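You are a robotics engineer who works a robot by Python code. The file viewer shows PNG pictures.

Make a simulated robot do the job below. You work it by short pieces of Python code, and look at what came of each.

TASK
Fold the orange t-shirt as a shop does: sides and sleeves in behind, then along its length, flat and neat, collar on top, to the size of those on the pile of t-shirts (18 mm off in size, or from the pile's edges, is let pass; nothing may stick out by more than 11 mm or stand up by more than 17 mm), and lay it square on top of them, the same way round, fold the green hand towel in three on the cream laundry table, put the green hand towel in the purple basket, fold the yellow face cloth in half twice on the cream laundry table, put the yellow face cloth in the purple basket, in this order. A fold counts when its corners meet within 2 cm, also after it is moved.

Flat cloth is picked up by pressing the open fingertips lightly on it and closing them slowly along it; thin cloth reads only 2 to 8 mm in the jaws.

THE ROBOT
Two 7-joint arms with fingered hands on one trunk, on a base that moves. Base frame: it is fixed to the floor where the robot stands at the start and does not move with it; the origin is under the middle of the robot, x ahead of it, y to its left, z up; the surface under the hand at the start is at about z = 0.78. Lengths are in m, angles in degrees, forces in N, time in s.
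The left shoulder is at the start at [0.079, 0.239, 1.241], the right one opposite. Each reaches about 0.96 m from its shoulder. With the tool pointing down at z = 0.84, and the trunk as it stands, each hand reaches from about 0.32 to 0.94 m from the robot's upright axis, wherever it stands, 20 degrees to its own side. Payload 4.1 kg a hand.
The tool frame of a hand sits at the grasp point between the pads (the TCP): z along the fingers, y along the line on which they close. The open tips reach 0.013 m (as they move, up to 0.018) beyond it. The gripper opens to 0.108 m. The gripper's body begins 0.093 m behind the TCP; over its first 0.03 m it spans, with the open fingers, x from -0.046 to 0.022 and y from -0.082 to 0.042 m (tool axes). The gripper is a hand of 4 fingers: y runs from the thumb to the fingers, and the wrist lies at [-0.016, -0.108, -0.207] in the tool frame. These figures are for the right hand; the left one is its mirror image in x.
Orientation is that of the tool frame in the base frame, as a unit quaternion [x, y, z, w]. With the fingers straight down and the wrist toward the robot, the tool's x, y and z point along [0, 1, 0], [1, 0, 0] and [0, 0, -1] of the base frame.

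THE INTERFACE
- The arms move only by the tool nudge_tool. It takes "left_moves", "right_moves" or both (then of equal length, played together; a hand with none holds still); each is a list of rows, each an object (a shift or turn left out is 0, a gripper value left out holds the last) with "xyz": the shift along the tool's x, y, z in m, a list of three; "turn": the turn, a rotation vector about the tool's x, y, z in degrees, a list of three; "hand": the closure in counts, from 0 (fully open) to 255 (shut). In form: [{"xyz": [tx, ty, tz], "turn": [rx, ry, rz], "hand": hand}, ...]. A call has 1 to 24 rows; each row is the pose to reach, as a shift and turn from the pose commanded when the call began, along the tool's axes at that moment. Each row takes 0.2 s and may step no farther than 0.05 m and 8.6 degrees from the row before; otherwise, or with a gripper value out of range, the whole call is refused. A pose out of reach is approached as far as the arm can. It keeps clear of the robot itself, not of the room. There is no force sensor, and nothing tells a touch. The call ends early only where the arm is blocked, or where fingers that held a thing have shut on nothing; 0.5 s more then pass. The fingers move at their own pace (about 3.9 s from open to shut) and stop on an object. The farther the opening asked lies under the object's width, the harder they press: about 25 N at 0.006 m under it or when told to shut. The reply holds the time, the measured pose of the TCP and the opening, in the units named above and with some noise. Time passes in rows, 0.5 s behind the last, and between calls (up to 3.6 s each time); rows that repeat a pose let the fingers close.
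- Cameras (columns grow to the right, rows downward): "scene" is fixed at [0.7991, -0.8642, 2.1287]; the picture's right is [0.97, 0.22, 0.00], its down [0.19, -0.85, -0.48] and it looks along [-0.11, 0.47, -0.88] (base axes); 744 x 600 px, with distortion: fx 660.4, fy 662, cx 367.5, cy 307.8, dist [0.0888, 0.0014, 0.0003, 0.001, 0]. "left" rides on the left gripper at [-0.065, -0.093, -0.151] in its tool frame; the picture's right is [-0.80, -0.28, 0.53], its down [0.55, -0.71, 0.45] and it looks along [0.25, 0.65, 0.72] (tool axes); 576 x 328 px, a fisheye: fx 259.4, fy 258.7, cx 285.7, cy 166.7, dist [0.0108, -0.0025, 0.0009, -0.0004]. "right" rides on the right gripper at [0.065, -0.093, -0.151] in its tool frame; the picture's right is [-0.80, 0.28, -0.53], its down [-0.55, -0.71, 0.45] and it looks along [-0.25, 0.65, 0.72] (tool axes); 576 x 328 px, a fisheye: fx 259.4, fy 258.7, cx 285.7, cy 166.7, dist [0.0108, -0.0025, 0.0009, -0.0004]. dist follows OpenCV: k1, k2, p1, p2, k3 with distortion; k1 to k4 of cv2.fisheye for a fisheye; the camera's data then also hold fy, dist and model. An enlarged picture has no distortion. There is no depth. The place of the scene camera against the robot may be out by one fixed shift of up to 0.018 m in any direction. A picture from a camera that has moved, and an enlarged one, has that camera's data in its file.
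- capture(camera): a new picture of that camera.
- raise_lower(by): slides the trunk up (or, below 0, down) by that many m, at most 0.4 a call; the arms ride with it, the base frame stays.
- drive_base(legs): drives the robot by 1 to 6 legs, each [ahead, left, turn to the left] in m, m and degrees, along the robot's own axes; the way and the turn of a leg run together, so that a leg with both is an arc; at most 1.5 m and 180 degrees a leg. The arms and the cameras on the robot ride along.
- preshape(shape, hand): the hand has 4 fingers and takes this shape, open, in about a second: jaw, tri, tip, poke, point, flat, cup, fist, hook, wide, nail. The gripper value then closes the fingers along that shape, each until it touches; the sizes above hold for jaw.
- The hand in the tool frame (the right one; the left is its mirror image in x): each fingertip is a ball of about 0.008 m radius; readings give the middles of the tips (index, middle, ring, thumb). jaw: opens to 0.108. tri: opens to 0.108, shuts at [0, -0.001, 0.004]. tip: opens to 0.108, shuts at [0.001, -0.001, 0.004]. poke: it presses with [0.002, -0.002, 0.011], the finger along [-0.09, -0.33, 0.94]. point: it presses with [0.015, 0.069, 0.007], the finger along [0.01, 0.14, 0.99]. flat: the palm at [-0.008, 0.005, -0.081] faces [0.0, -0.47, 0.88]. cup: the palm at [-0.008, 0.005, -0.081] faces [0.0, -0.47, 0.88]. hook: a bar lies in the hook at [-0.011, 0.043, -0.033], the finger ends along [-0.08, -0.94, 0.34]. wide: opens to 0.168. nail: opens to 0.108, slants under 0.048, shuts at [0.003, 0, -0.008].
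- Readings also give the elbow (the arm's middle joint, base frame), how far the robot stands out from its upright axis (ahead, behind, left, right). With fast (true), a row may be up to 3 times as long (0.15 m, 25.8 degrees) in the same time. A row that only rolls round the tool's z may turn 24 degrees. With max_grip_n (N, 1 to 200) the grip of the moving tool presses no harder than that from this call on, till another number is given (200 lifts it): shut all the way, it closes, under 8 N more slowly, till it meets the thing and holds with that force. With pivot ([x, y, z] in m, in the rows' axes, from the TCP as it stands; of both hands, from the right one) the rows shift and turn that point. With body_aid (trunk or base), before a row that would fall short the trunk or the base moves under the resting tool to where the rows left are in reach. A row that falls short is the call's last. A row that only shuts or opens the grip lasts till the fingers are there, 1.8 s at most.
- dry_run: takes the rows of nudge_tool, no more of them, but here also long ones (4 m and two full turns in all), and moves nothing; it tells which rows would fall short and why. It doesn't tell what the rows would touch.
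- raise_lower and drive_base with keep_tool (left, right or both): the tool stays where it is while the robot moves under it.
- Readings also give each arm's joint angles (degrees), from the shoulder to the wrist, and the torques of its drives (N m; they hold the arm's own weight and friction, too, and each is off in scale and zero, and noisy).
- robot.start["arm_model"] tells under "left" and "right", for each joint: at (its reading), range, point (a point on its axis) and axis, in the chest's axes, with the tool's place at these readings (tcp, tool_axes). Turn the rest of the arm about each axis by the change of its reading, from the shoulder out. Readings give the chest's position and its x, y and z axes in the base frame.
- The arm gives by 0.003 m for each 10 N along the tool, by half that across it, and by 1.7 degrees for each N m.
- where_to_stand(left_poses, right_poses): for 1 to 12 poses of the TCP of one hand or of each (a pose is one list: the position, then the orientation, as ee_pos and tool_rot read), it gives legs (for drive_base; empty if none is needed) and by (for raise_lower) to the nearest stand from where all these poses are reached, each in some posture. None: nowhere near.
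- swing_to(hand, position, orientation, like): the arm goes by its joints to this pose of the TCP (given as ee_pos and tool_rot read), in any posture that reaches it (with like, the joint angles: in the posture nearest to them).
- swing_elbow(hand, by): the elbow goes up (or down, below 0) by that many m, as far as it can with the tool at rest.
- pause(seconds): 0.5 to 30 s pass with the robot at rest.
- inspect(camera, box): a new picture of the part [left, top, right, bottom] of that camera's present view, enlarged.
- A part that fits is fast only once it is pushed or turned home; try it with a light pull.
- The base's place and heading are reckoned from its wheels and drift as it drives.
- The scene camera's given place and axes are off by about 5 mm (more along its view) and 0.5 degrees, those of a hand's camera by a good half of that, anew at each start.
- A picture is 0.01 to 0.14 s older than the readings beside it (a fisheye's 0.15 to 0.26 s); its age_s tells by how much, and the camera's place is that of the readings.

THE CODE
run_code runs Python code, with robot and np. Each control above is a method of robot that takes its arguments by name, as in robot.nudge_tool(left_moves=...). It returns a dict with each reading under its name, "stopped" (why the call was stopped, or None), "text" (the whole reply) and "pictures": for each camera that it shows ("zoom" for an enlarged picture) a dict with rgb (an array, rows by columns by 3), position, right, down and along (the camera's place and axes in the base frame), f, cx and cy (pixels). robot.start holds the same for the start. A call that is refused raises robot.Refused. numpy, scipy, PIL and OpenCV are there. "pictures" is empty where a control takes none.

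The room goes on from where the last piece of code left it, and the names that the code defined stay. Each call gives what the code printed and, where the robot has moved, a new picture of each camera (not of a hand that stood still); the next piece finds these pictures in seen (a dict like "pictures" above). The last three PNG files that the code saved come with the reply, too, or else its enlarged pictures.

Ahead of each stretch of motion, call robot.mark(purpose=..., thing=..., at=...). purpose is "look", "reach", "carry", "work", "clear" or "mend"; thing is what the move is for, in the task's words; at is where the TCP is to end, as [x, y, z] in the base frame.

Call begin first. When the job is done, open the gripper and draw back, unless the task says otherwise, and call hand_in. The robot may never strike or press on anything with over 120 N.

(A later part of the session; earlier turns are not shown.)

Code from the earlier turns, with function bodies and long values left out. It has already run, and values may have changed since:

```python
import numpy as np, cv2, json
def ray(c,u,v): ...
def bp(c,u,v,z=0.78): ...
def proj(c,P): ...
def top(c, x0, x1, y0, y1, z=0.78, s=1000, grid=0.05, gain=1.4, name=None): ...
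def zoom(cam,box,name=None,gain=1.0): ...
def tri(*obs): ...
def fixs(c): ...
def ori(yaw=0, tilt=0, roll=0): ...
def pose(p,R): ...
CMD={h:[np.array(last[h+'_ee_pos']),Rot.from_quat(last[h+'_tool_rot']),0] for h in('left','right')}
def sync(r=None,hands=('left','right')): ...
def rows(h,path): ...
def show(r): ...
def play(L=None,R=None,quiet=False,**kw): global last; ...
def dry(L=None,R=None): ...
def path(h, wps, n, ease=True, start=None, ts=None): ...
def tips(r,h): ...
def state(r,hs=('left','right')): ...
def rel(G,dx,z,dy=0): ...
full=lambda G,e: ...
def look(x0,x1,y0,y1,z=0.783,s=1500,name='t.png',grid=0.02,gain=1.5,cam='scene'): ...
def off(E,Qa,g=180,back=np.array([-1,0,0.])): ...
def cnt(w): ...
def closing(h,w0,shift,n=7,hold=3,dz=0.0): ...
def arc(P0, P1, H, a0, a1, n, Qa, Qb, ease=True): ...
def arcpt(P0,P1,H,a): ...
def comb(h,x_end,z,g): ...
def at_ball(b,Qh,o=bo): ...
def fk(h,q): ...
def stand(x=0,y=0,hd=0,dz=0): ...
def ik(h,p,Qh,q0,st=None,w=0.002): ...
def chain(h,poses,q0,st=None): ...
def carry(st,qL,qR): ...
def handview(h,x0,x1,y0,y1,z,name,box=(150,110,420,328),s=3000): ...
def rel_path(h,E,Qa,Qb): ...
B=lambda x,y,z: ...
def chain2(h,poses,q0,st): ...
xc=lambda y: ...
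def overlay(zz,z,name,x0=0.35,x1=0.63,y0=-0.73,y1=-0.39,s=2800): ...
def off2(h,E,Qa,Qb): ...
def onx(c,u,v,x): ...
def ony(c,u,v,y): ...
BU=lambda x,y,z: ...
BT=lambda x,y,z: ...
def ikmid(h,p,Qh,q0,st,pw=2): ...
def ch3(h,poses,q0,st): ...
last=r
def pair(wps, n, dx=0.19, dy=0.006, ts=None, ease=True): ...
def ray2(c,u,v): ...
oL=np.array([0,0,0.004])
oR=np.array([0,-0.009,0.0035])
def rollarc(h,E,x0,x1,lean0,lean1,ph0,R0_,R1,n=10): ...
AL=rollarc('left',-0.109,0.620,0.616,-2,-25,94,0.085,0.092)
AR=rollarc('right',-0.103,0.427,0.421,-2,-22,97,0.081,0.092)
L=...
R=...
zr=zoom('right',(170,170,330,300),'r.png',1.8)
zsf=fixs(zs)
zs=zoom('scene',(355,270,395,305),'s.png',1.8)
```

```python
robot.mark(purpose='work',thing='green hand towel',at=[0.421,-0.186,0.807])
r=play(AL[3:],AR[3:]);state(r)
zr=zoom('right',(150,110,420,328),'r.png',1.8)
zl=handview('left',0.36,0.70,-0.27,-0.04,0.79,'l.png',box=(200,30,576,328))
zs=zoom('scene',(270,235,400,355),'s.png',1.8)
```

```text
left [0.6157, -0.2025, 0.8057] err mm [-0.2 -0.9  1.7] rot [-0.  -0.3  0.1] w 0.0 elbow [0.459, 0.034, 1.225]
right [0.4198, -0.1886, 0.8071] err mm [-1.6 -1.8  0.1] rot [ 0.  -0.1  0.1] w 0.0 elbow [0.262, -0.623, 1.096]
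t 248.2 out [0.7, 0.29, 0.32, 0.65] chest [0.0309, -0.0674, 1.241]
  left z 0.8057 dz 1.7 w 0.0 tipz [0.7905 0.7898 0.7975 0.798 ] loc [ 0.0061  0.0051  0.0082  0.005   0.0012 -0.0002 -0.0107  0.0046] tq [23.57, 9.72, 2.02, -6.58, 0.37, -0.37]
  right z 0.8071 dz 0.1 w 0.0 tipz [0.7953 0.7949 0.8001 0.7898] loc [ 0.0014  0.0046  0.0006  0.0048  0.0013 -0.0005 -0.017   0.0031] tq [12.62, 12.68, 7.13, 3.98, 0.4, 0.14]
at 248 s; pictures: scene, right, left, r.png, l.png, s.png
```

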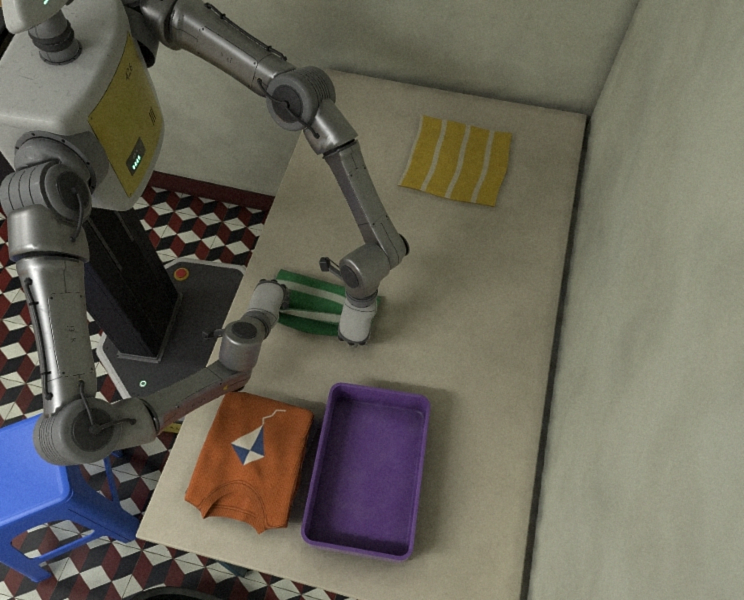

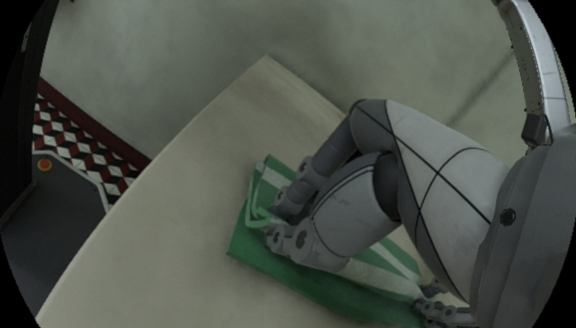

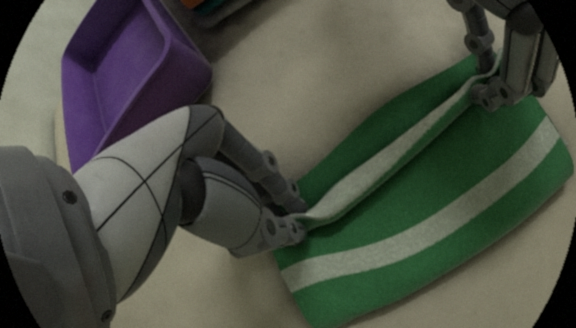

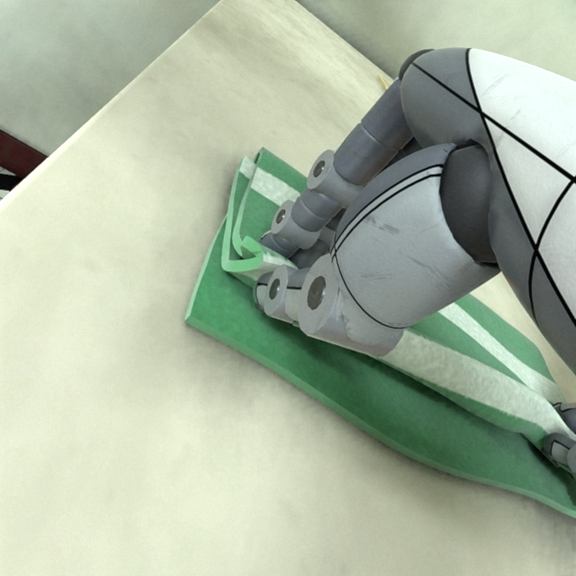

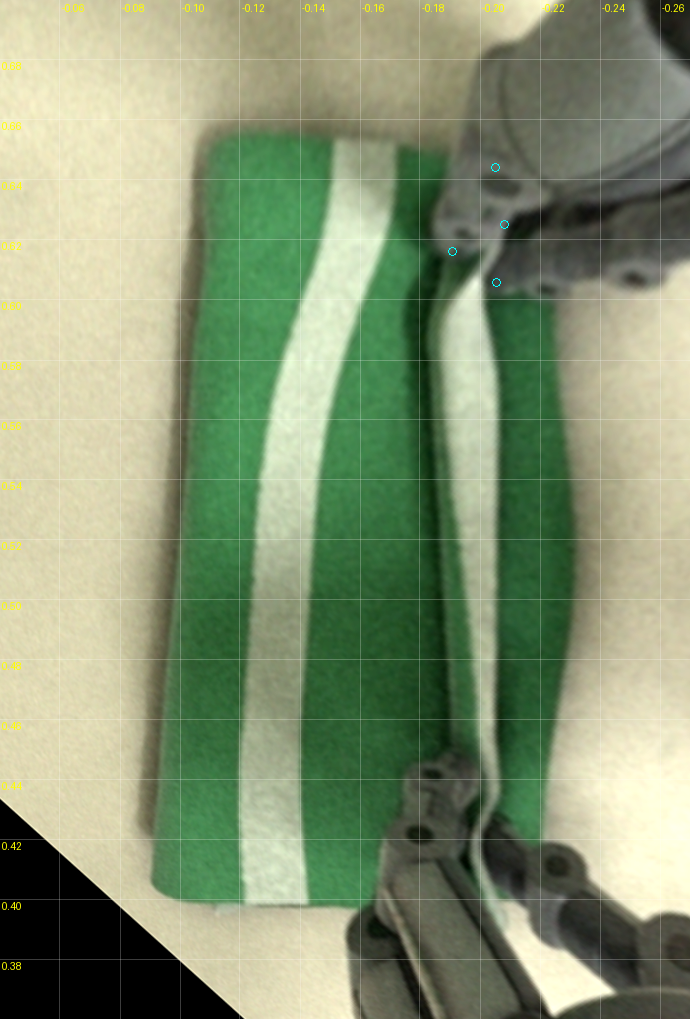

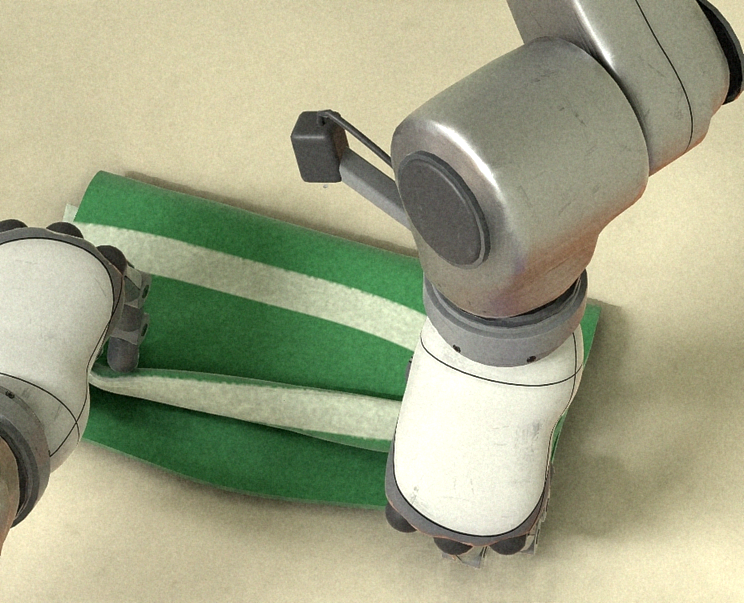

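```python
zr=zoom('right',(215,140,305,270),'r.png',1.8)
zl=zoom('left',(240,190,380,328),'l.png',2.2)
zs=zoom('scene',(270,260,310,320),'s.png',1.8)
```

```text
at 248 s; pictures: r.png, l.png, s.png
```

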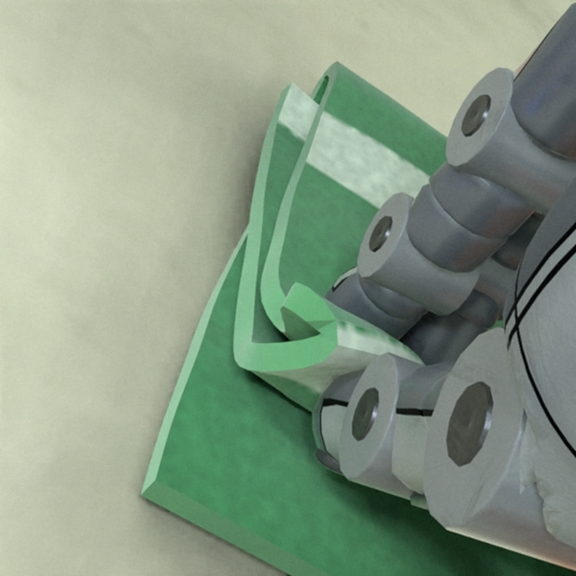

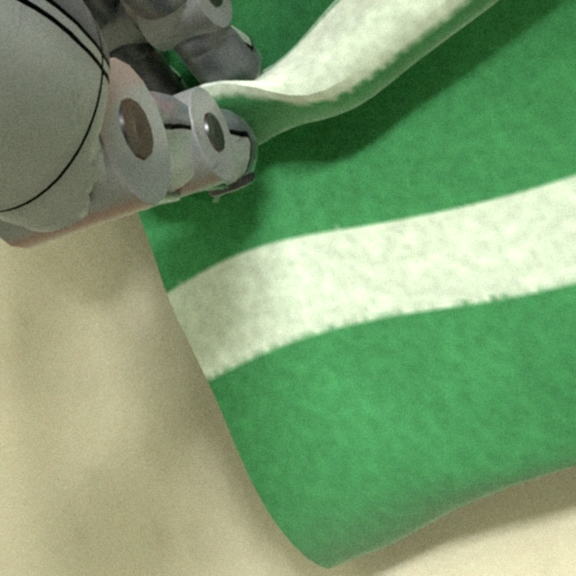

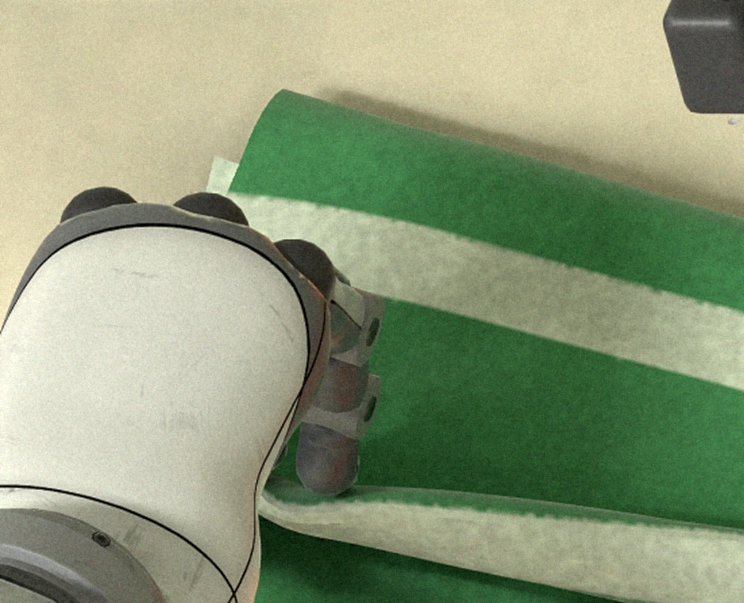

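```python
zsf=fixs(zs)
print('A near',tri((zr,291,85),(zsf,213,157)),np.round(bp(zr,291,85,0.788),3),np.round(bp(zsf,213,157,0.788),3))
print('crest2 near',tri((zr,335,63),(zsf,283,90)),np.round(bp(zr,335,63,0.793),3),np.round(bp(zsf,283,90,0.793),3))
print('stripe3 near',tri((zr,320,108),(zsf,230,193)),np.round(bp(zr,320,108,0.795),3),np.round(bp(zr,305,160,0.795),3))
print('B near',np.round(bp(zr,147,485,0.785),3))
print('A bend',np.round(bp(zr,240,360,0.789),3),'apex',np.round(bp(zr,335,340,0.815),3))
print('far: stripe3',np.round(bp(zl,168,292,0.795),3),np.round(bp(zl,210,380,0.795),3),'crest2',np.round(bp(zl,325,566,0.79),3))
```

```text
A near (array([ 0.3965, -0.1169,  0.7966]), array([0.0015, 0.0015])) [ 0.399 -0.099  0.788] [ 0.395 -0.113  0.788]
crest2 near (array([ 0.407 , -0.0952,  0.7966]), array([0.0018, 0.0018])) [ 0.408 -0.085  0.793] [ 0.408 -0.094  0.793]
stripe3 near (array([ 0.4035, -0.1268,  0.8003]), array([0.0025, 0.0025])) [ 0.405 -0.114  0.795] [ 0.403 -0.137  0.795]
B near [ 0.392 -0.222  0.785]
A bend [ 0.401 -0.194  0.789] apex [ 0.404 -0.209  0.815]
far: stripe3 [ 0.649 -0.172  0.795] [ 0.65  -0.152  0.795] crest2 [ 0.65  -0.109  0.79 ]
at 248 s; pictures: none, as the robot has not moved
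```

```python
robot.mark(purpose='clear',thing='green hand towel',at=[0.42,-0.197,0.84])
g=cnt(0.018)
PL=CMD['left'][0].copy();PR=CMD['right'][0].copy();Ql=CMD['left'][1];Qr=CMD['right'][1]
L=[(PL+[0,-0.002*i,0.001*i],Ql,g) for i in (1,2,3,3)];R=[(PR+[0,-0.002*i,0.001*i],Qr,g) for i in (1,2,3,3)]
L+=path('left',[(PL+[0,-0.016,0.038],ori(-93,-15),None)],4,start=(L[-1][0],Ql,g))
R+=path('right',[(PR+[0,-0.016,0.036],ori(87,12),None)],4,start=(R[-1][0],Qr,g))
r=play(L,R)
zr=zoom('right',(170,150,400,328),'r.png',1.8)
zl=handview('left',0.36,0.70,-0.27,-0.04,0.79,'l.png',box=(200,30,576,328))
zs=zoom('scene',(255,250,400,365),'s.png',1.8)
```

```text
left [0.6165, -0.2171, 0.8416] err mm [ 0.6  0.5 -0.4] rot [0.2 0.  0. ] w 0.017 elbow [0.475, 0.08, 1.238]
right [0.4215, -0.2033, 0.8422] err mm [ 0.1 -0.5 -0.8] rot [-0.1 -0.2 -0.1] w 0.0208 elbow [0.317, -0.624, 1.181]
t 251.0 out [0.7, 0.29, 0.32, 0.66] chest [0.0324, -0.0669, 1.2392]
at 251 s; pictures: scene, right, left, r.png, l.png, s.png
```

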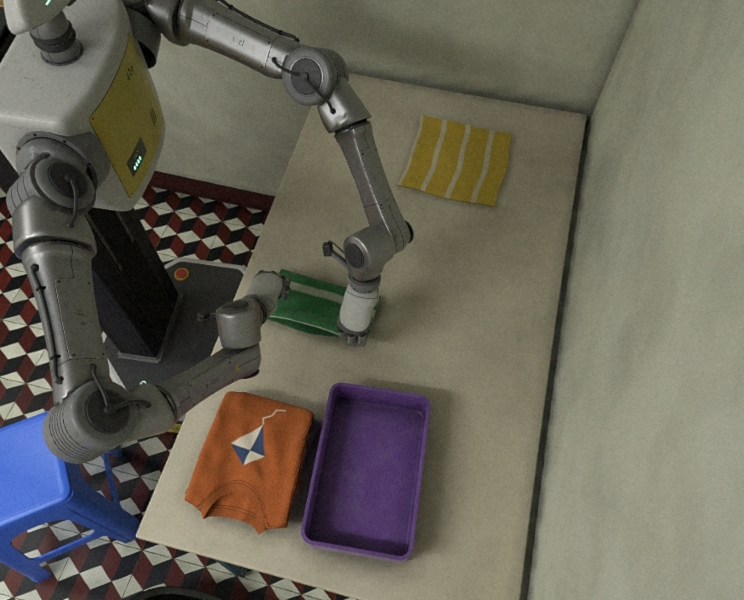

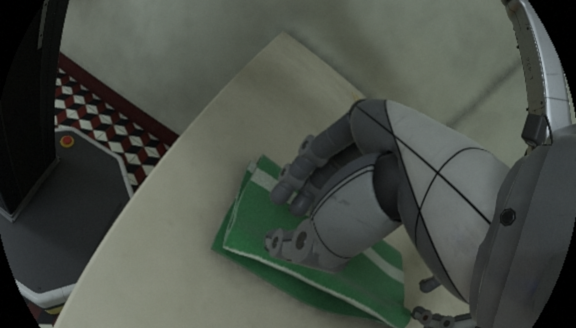

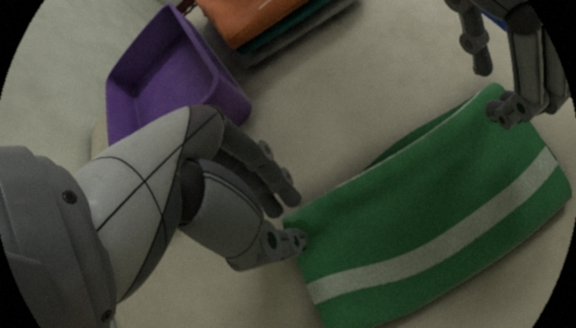

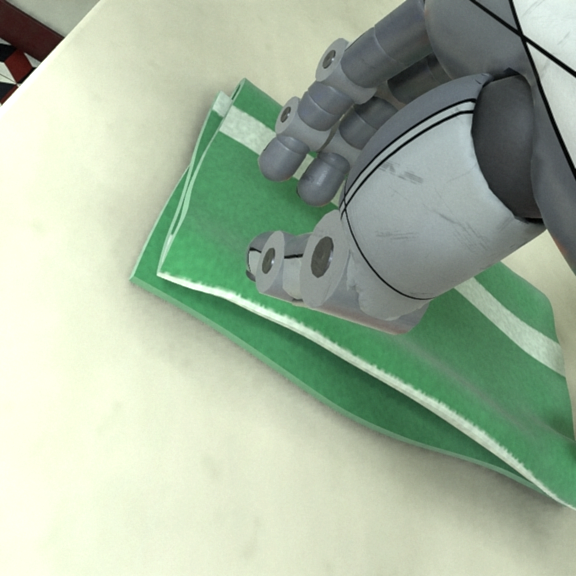

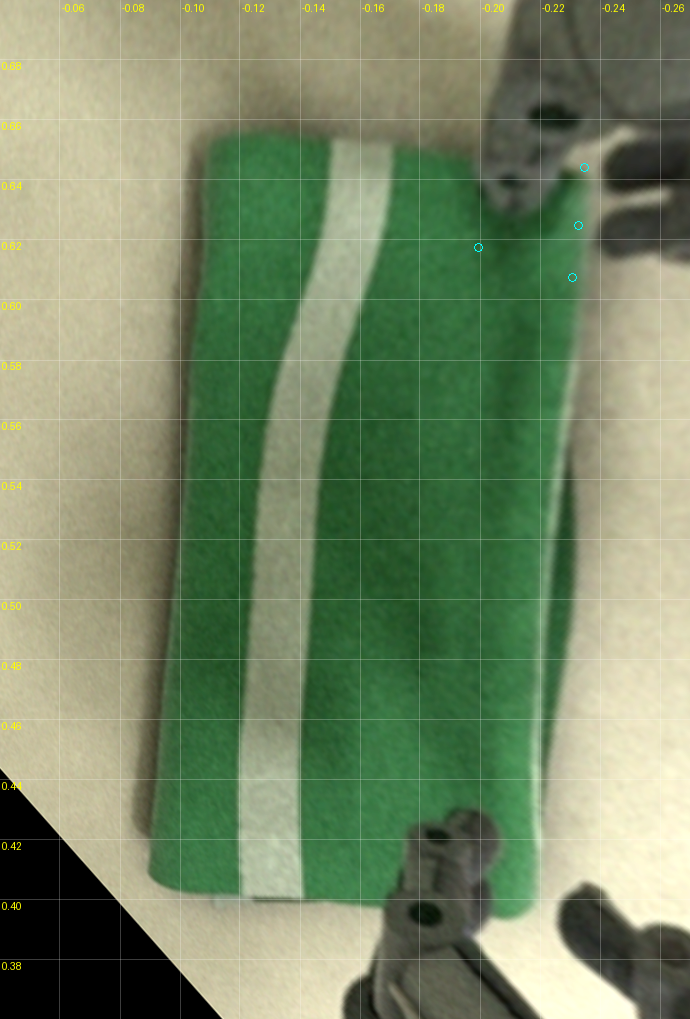

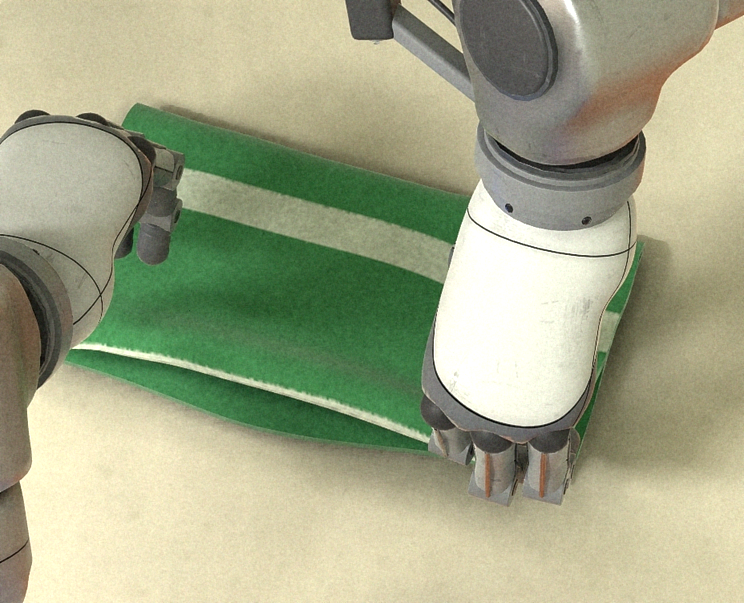

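```python
def near_meas(name='r.png'):
    return zoom('right',(195,130,330,290),name,1.8)
Qt=ori(87,14);oth=np.array(last['right_fingertips'][3]);print(oth)
robot.mark(purpose='work',thing='green hand towel',at=[0.415,-0.185,0.803])
b0=np.array([0.418,-0.186,0.7958]);b1=np.array([0.4155,-0.199,0.7958])
R=path('right',[(at_ball(b0+[0,0.004,0.016],Qt,oth),Qt,None),(at_ball(b0,Qt,oth),Qt,None)],5,ts=[0.6,1])
r=play(None,R,quiet=True);state(r,('right',))
z0=zoom('right',(195,130,330,290),'r0.png',1.8)
R=path('right',[(at_ball(b1,Qt,oth),Qt,None)],3,ease=False)
r=play(None,R);state(r,('right',));print(tips(r,'right'))
z1=near_meas()
zl=handview('left',0.36,0.70,-0.27,-0.04,0.79,'l.png',box=(200,30,576,328))
```

```text
[-0.0008 -0.0184  0.0022]
  right z 0.8036 dz 1.2 w 0.0211 tipz [0.7965 0.7956 0.8002 0.79  ] loc [ 0.017   0.0033  0.0169  0.0042  0.0167 -0.0006 -0.0147  0.0021] tq [14.07, 10.9, 7.28, 2.78, 0.51, -0.02]
left [0.6161, -0.2164, 0.8417] err mm [ 0.2  1.2 -0.3] rot [0.2 0.  0. ] w 0.017 elbow [0.475, 0.081, 1.239]
right [0.4158, -0.1811, 0.8022] err mm [ 0.2  0.6 -0.2] rot [ 0.1  0.  -0.1] w 0.0131 elbow [0.317, -0.611, 1.134]
t 253.6 out [0.7, 0.29, 0.32, 0.64] chest [0.0322, -0.0666, 1.2393]
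  right z 0.8022 dz -0.2 w 0.0131 tipz [0.7934 0.7947 0.7964 0.7911] loc [ 0.0122  0.0039  0.0133  0.0028  0.0093  0.0001 -0.0084  0.0011] tq [15.36, 12.85, 7.52, 3.16, 0.53, -0.29]
[[ 0.4093 -0.1679  0.8014]
 [ 0.4262 -0.1681  0.8027]
 [ 0.445  -0.1736  0.8044]
 [ 0.4141 -0.1889  0.7991]]
at 254 s; pictures: scene, right, r0.png, r.png, l.png
```

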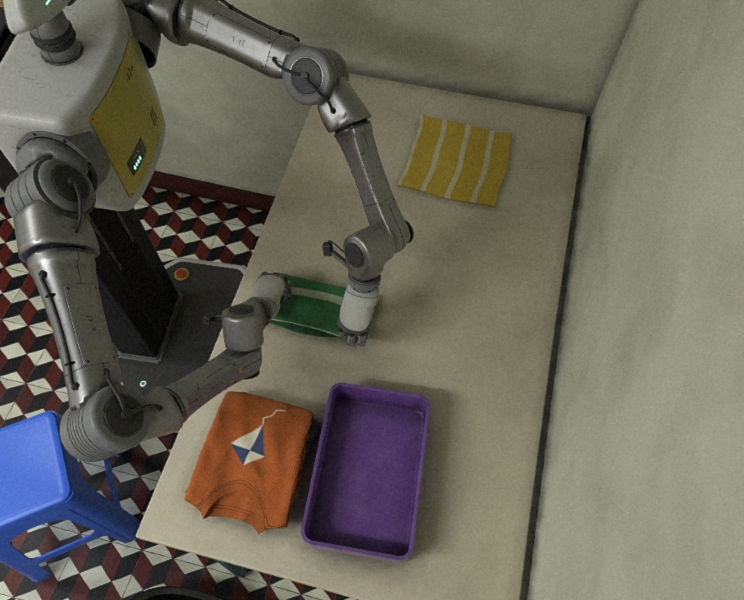

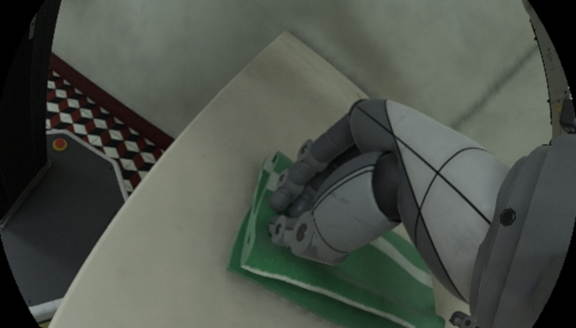

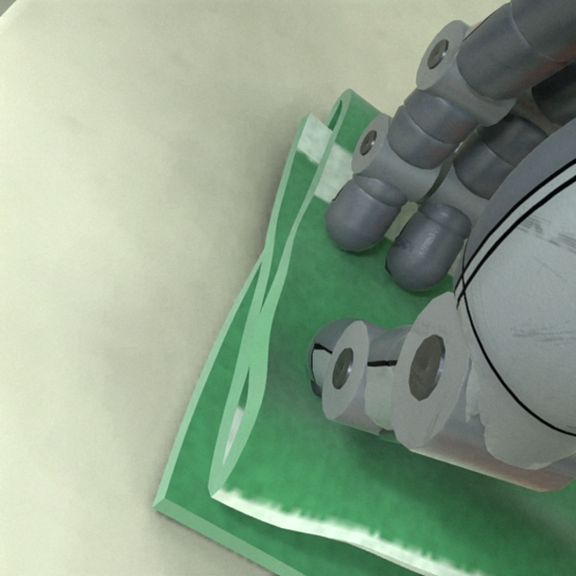

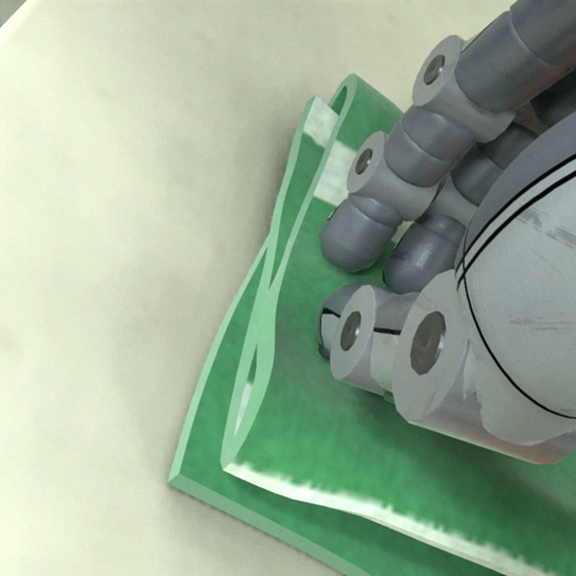

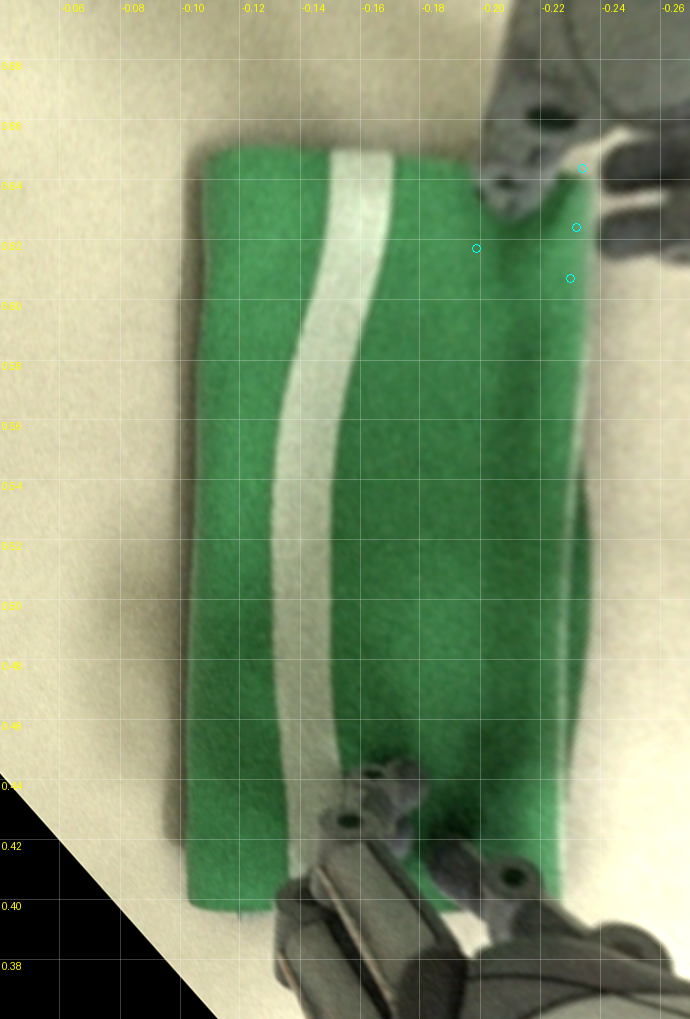

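```python
for nm,(u,v,z) in dict(B=(172,478,0.785),crest=(224,467,0.790),crest_in=(330,500,0.790),A=(312,97,0.791),c2=(352,76,0.795),st3out=(315,195,0.796),st3in=(333,140,0.798)).items():
    print(nm,np.round(bp(z1,u,v,z),3),np.round(bp(z1,u,v,z+0.004),3))
print(last['right_joint angles'],last['left_joint angles'])
```

```text
B [ 0.391 -0.229  0.785] [ 0.39  -0.231  0.789]
crest [ 0.399 -0.225  0.79 ] [ 0.397 -0.228  0.794]
crest_in [ 0.421 -0.222  0.79 ] [ 0.419 -0.225  0.794]
A [ 0.395 -0.113  0.791] [ 0.394 -0.119  0.795]
c2 [ 0.405 -0.099  0.795] [ 0.403 -0.105  0.799]
st3out [ 0.401 -0.155  0.796] [ 0.399 -0.16   0.8  ]
st3in [ 0.402 -0.135  0.798] [ 0.4   -0.14   0.802]
[39.6, 68.7, -87.0, 113.8, -59.3, 14.0, 101.1] [94.6, 3.1, -122.4, 52.7, -30.4, 38.0, 121.1]
at 254 s; pictures: none, as the robot has not moved
```

```python
robot.mark(purpose='mend',thing='green hand towel',at=[0.420,-0.2065,0.8003])
Qp=ori(87,2);PR=np.array([0.420,-0.2065,0.8003])
R=path('right',[((0.417,-0.186,0.818),ori(87,10),190),((0.420,-0.2065,0.818),Qp,160),(PR,Qp,160)],10,ts=[0.25,0.7,1])
r=play(None,R,quiet=True);state(r,('right',));print(tips(r,'right'))
z0=zoom('right',(195,130,330,290),'r0.png',1.8)
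r=play(None,[(PR,Qp,255)]*3,max_grip_n=14);state(r,('right',));print(tips(r,'right'))
z1=near_meas()
zl=handview('left',0.36,0.70,-0.27,-0.04,0.79,'l.png',box=(200,30,576,328))
```

```text
right z 0.8011 dz 0.8 w 0.0394 tipz [0.7904 0.7904 0.7941 0.7887] loc [ 0.0269  0.0036  0.0272  0.0037  0.0282  0.0001 -0.0275  0.0034] tq [18.05, 8.88, 6.88, 2.68, 0.55, -0.53]
[[ 0.4141 -0.1794  0.7984]
 [ 0.4326 -0.1801  0.7984]
 [ 0.449  -0.18    0.8021]
 [ 0.4215 -0.2342  0.7967]]
left [0.616, -0.2165, 0.8417] err mm [ 0.1  1.1 -0.3] rot [0.2 0.  0. ] w 0.017 elbow [0.475, 0.081, 1.239]
right [0.4202, -0.2066, 0.8021] err mm [ 0.2 -0.1  1.8] rot [ 0.1 -0.3  0.2] w 0.0 elbow [0.392, -0.575, 1.219]
t 258.8 out [0.7, 0.29, 0.32, 0.62] chest [0.0322, -0.0665, 1.2387]
  right z 0.8021 dz 1.8 w 0.0 tipz [0.7887 0.7896 0.7929 0.7896] loc [ 0.0091  0.0057  0.0076  0.0048  0.0018  0.0014 -0.0142  0.004 ] tq [18.41, 8.76, 6.24, 1.49, 0.45, -0.39]
[[ 0.4124 -0.1969  0.7967]
 [ 0.4306 -0.1993  0.7976]
 [ 0.4484 -0.2061  0.8009]
 [ 0.4196 -0.2206  0.7976]]
at 259 s; pictures: scene, right, r0.png, r.png, l.png
```

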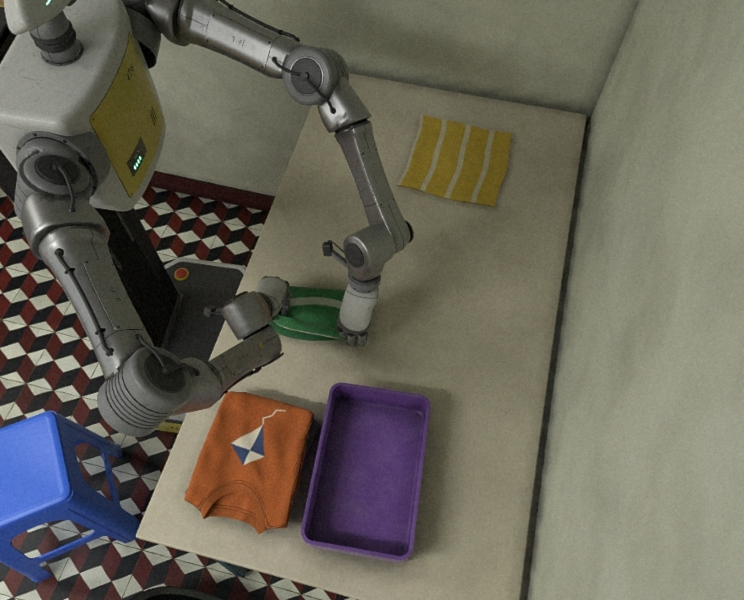

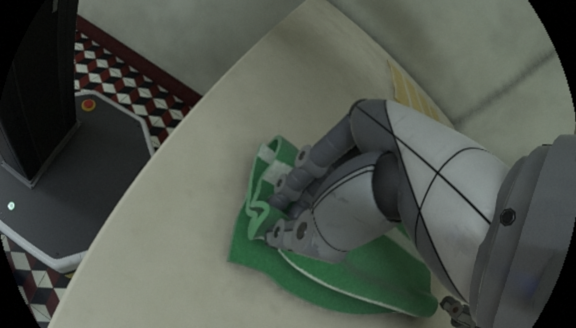

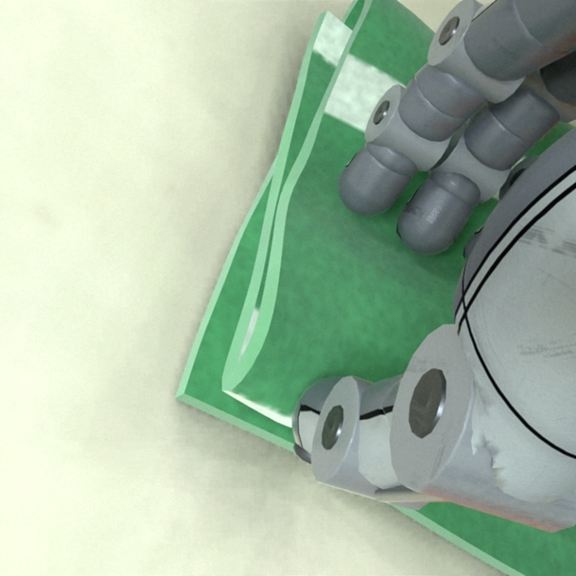

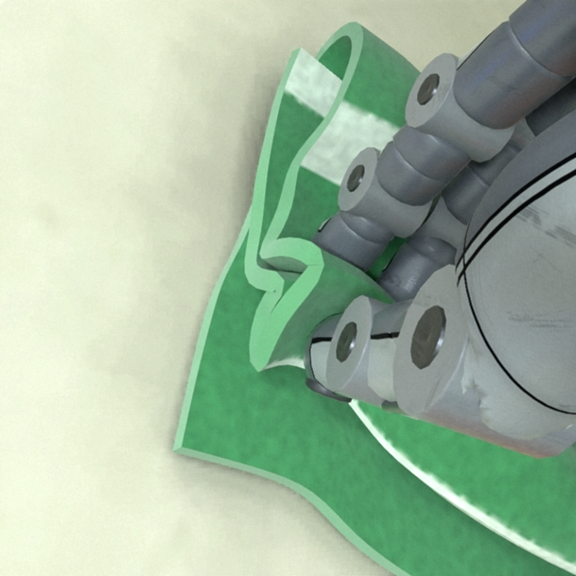

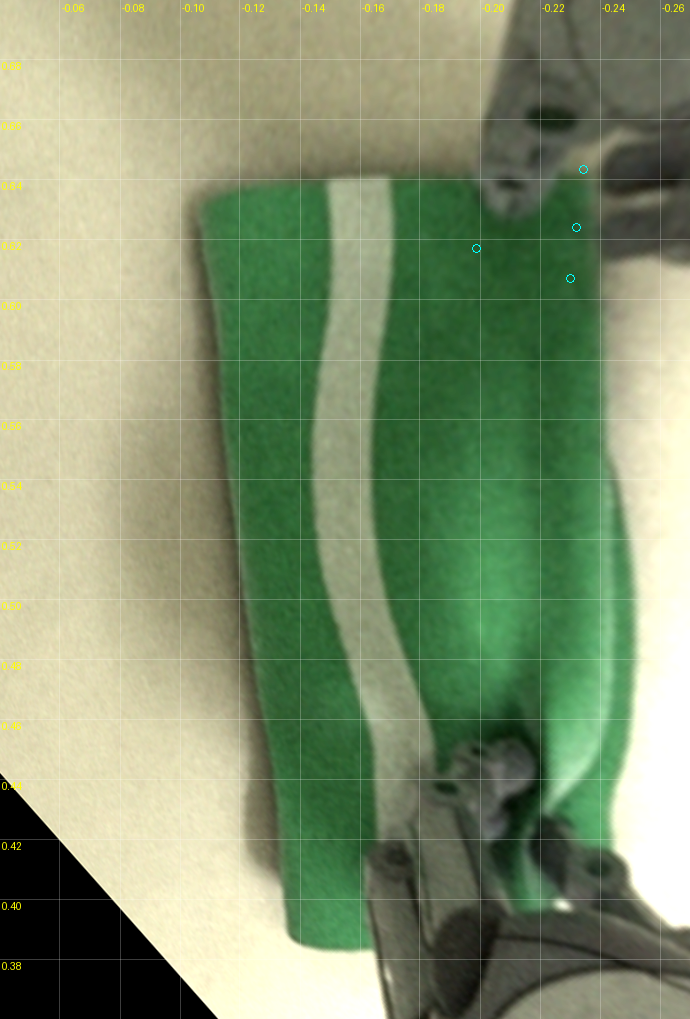

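```python
def nm_(z,d):
    for nm,(u,v,zz) in d.items(): print(nm,np.round(bp(z,u,v,zz),3),np.round(bp(z,u,v,zz+0.004),3))
nm_(z1,dict(B=(178,445,0.785),crest=(258,368,0.789),A=(299,49,0.791),c2=(355,25,0.797),st3out=(302,165,0.797),st3in=(340,100,0.80),apex=(318,255,0.812),Aruck=(278,290,0.80),Abend=(250,275,0.789)))
zs=zoom('scene',(255,260,400,365),'s.png',1.8)
zl=zoom('left',(400,60,576,260),'l.png',2.2)
```

```text
B [ 0.398 -0.248  0.785] [ 0.396 -0.249  0.789]
crest [ 0.407 -0.228  0.789] [ 0.405 -0.23   0.793]
A [ 0.387 -0.143  0.791] [ 0.386 -0.147  0.795]
c2 [ 0.398 -0.129  0.797] [ 0.396 -0.134  0.801]
st3out [ 0.397 -0.182  0.797] [ 0.396 -0.185  0.801]
st3in [ 0.4  -0.16  0.8 ] [ 0.399 -0.164  0.804]
apex [ 0.403 -0.211  0.812] [ 0.401 -0.214  0.816]
Aruck [ 0.401 -0.216  0.8  ] [ 0.4   -0.218  0.804]
Abend [ 0.398 -0.209  0.789] [ 0.396 -0.212  0.793]
at 259 s; pictures: s.png, l.png
```

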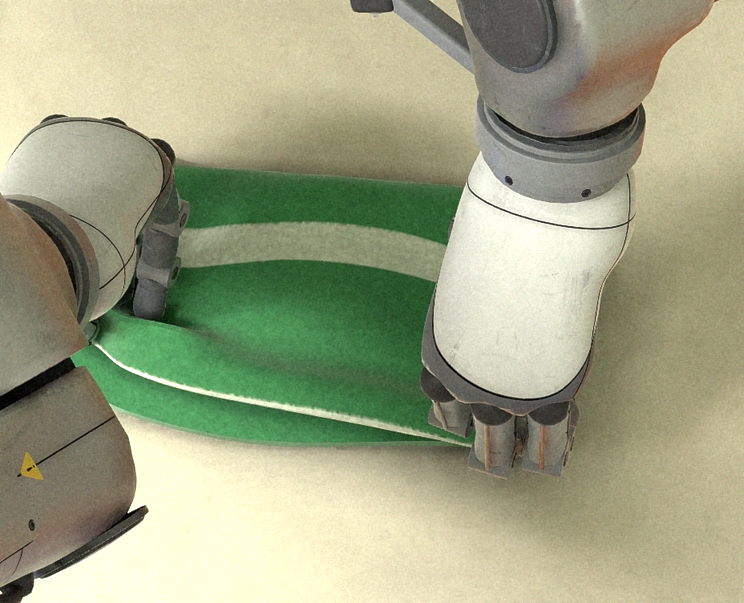

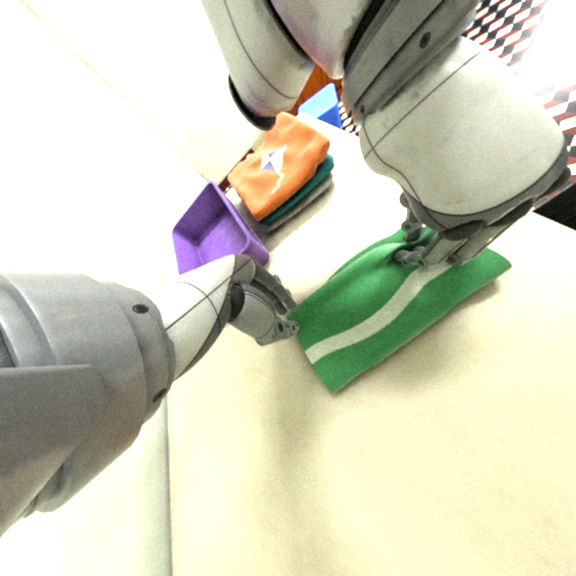

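```python
robot.mark(purpose='mend',thing='green hand towel',at=[0.418,-0.213,0.818])
R=path('right',[((0.419,-0.207,0.812),Qp,None),((0.418,-0.212,0.820),Qp,None)],4)
r=play(None,R);state(r,('right',));print(tips(r,'right'))
z1=near_meas()
zs=zoom('scene',(255,260,400,365),'s.png',1.8)
zl=zoom('left',(440,90,576,230),'l.png',2.2)
```

```text
left [0.6163, -0.2165, 0.8416] err mm [ 0.4  1.1 -0.4] rot [0.2 0.  0. ] w 0.017 elbow [0.475, 0.081, 1.239]
right [0.4189, -0.2129, 0.8198] err mm [ 0.9 -0.9 -0.2] rot [-0.1 -0.2  0.1] w 0.0 elbow [0.385, -0.583, 1.234]
t 260.3 out [0.7, 0.29, 0.32, 0.63] chest [0.0327, -0.0666, 1.2387]
  right z 0.8198 dz -0.2 w 0.0 tipz [0.8064 0.8073 0.8099 0.8067] loc [ 0.0091  0.0057  0.0076  0.0048  0.0011  0.002  -0.0133  0.0046] tq [19.54, 8.39, 8.44, 2.6, 0.81, -0.78]
[[ 0.4111 -0.2032  0.8144]
 [ 0.4293 -0.2057  0.8153]
 [ 0.4467 -0.2131  0.8179]
 [ 0.4184 -0.226   0.8147]]
at 261 s; pictures: scene, right, r.png, s.png, l.png
```

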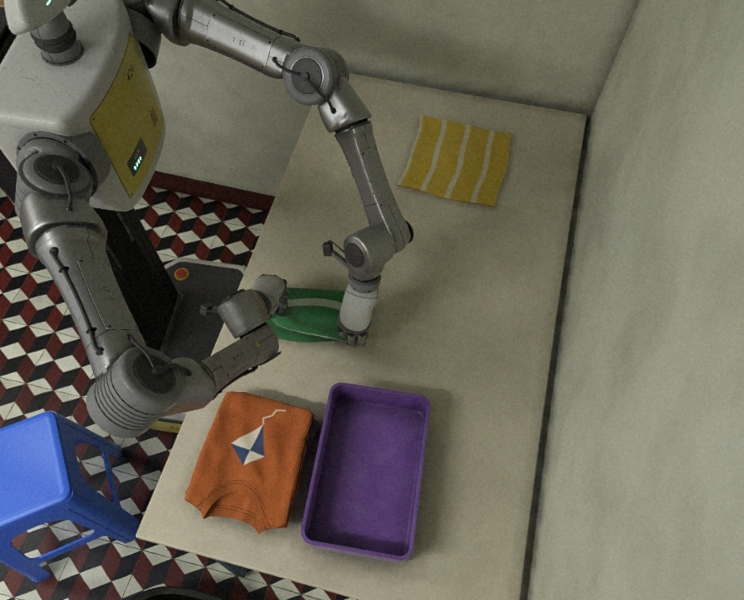

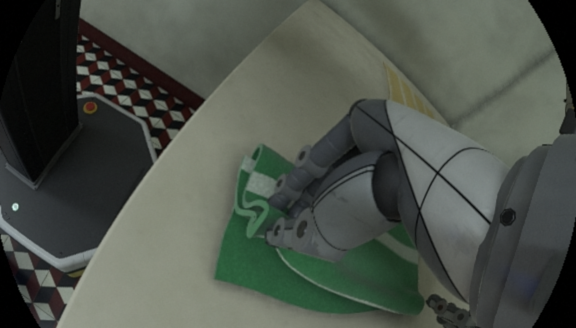

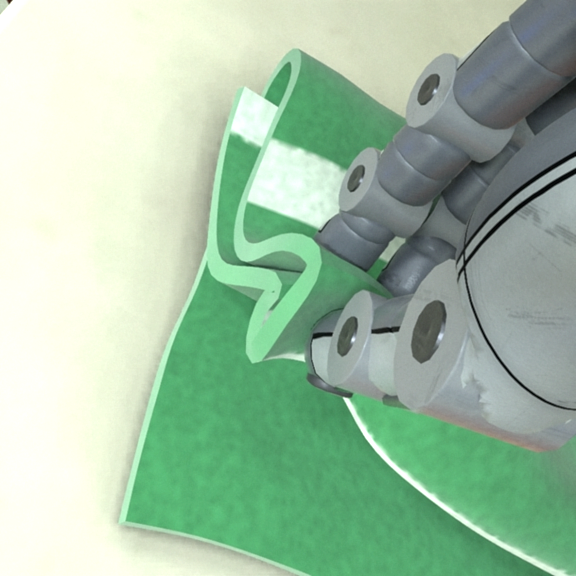

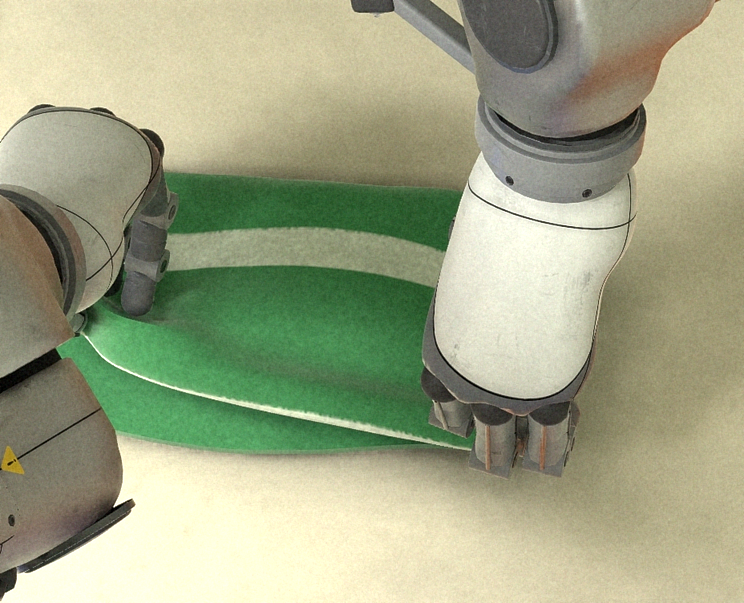

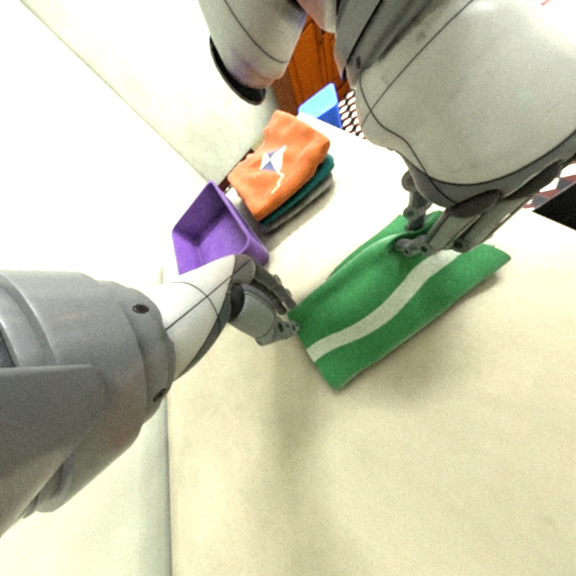

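```python
nm_(z1,dict(B=(124,518,0.785),crest=(254,358,0.806),A=(243,88,0.789),c2=(296,52,0.795),st3out=(247,202,0.80),st3in=(268,138,0.80),Abend=(212,255,0.79)))
zl=handview('left',0.36,0.70,-0.29,-0.06,0.79,'l.png',box=(200,30,576,328))
```

```text
B [ 0.397 -0.265  0.785] [ 0.395 -0.266  0.789]
crest [ 0.404 -0.232  0.806] [ 0.403 -0.234  0.81 ]
A [ 0.38  -0.155  0.789] [ 0.38  -0.158  0.793]
c2 [ 0.389 -0.138  0.795] [ 0.388 -0.142  0.799]
st3out [ 0.391 -0.195  0.8  ] [ 0.39  -0.197  0.804]
st3in [ 0.39  -0.174  0.8  ] [ 0.389 -0.178  0.804]
Abend [ 0.391 -0.206  0.79 ] [ 0.39  -0.209  0.794]
at 264 s; pictures: l.png
```

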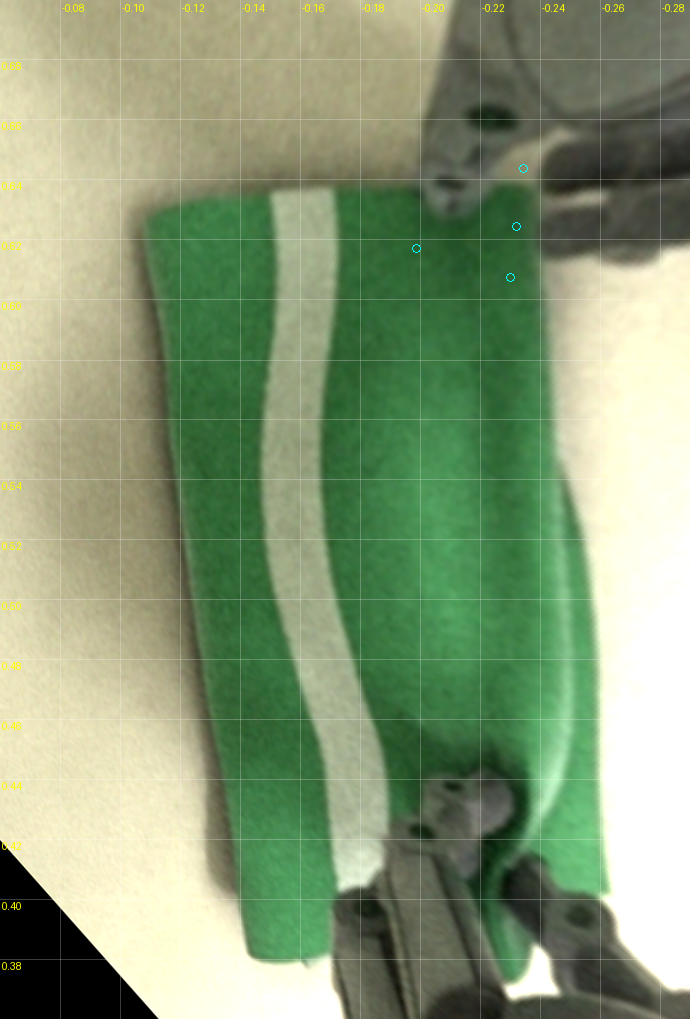

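```python
robot.mark(purpose='mend',thing='green hand towel',at=[0.609,-0.2245,0.80])
Qq=ori(-93,1.8);PL=np.array([0.609,-0.2245,0.7998])
L=path('left',[((0.610,-0.2245,0.82),Qq,160),(PL,Qq,160)],8,ts=[0.68,1])
r=play(L,None,quiet=True);state(r,('left',))
r=play([(PL,Qq,255)]*3,None,quiet=True,max_grip_n=14);state(r,('left',))
L=path('left',[((0.609,-0.216,0.826),Qq,None)],3);R=path('right',[((0.419,-0.204,0.830),Qp,None)],3)
r=play(L,R)
zl=zoom('left',(200,110,470,328),'l.png',2.0)
zs=zoom('scene',(255,260,400,365),'s.png',1.8)
z1=zoom('right',(170,130,480,328),'r.png',1.7)
```

```text
left z 0.8011 dz 1.3 w 0.0381 tipz [0.7888 0.7895 0.794  0.7893] loc [ 0.028   0.005   0.0277  0.0043  0.0269 -0.0002 -0.0281  0.0031] tq [24.3, 5.55, 5.53, -2.63, 0.74, 0.04]
  left z 0.8016 dz 1.8 w 0.0 tipz [0.789  0.7889 0.7931 0.7892] loc [ 0.002   0.0047  0.004   0.0048  0.      0.0005 -0.0156  0.0039] tq [23.34, 5.42, 5.49, -2.78, 0.7, -0.17]
left [0.6089, -0.2154, 0.8256] err mm [-0.1  0.6 -0.4] rot [-0. -0.  0.] w 0.0 elbow [0.48, 0.16, 1.184]
right [0.4195, -0.2046, 0.8291] err mm [ 0.5 -0.6 -0.9] rot [-0.1 -0.2  0.1] w 0.0 elbow [0.394, -0.574, 1.245]
t 270.6 out [0.68, 0.29, 0.31, 0.62] chest [0.0328, -0.0662, 1.2387]
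at 271 s; pictures: scene, right, left, l.png, s.png, r.png
```

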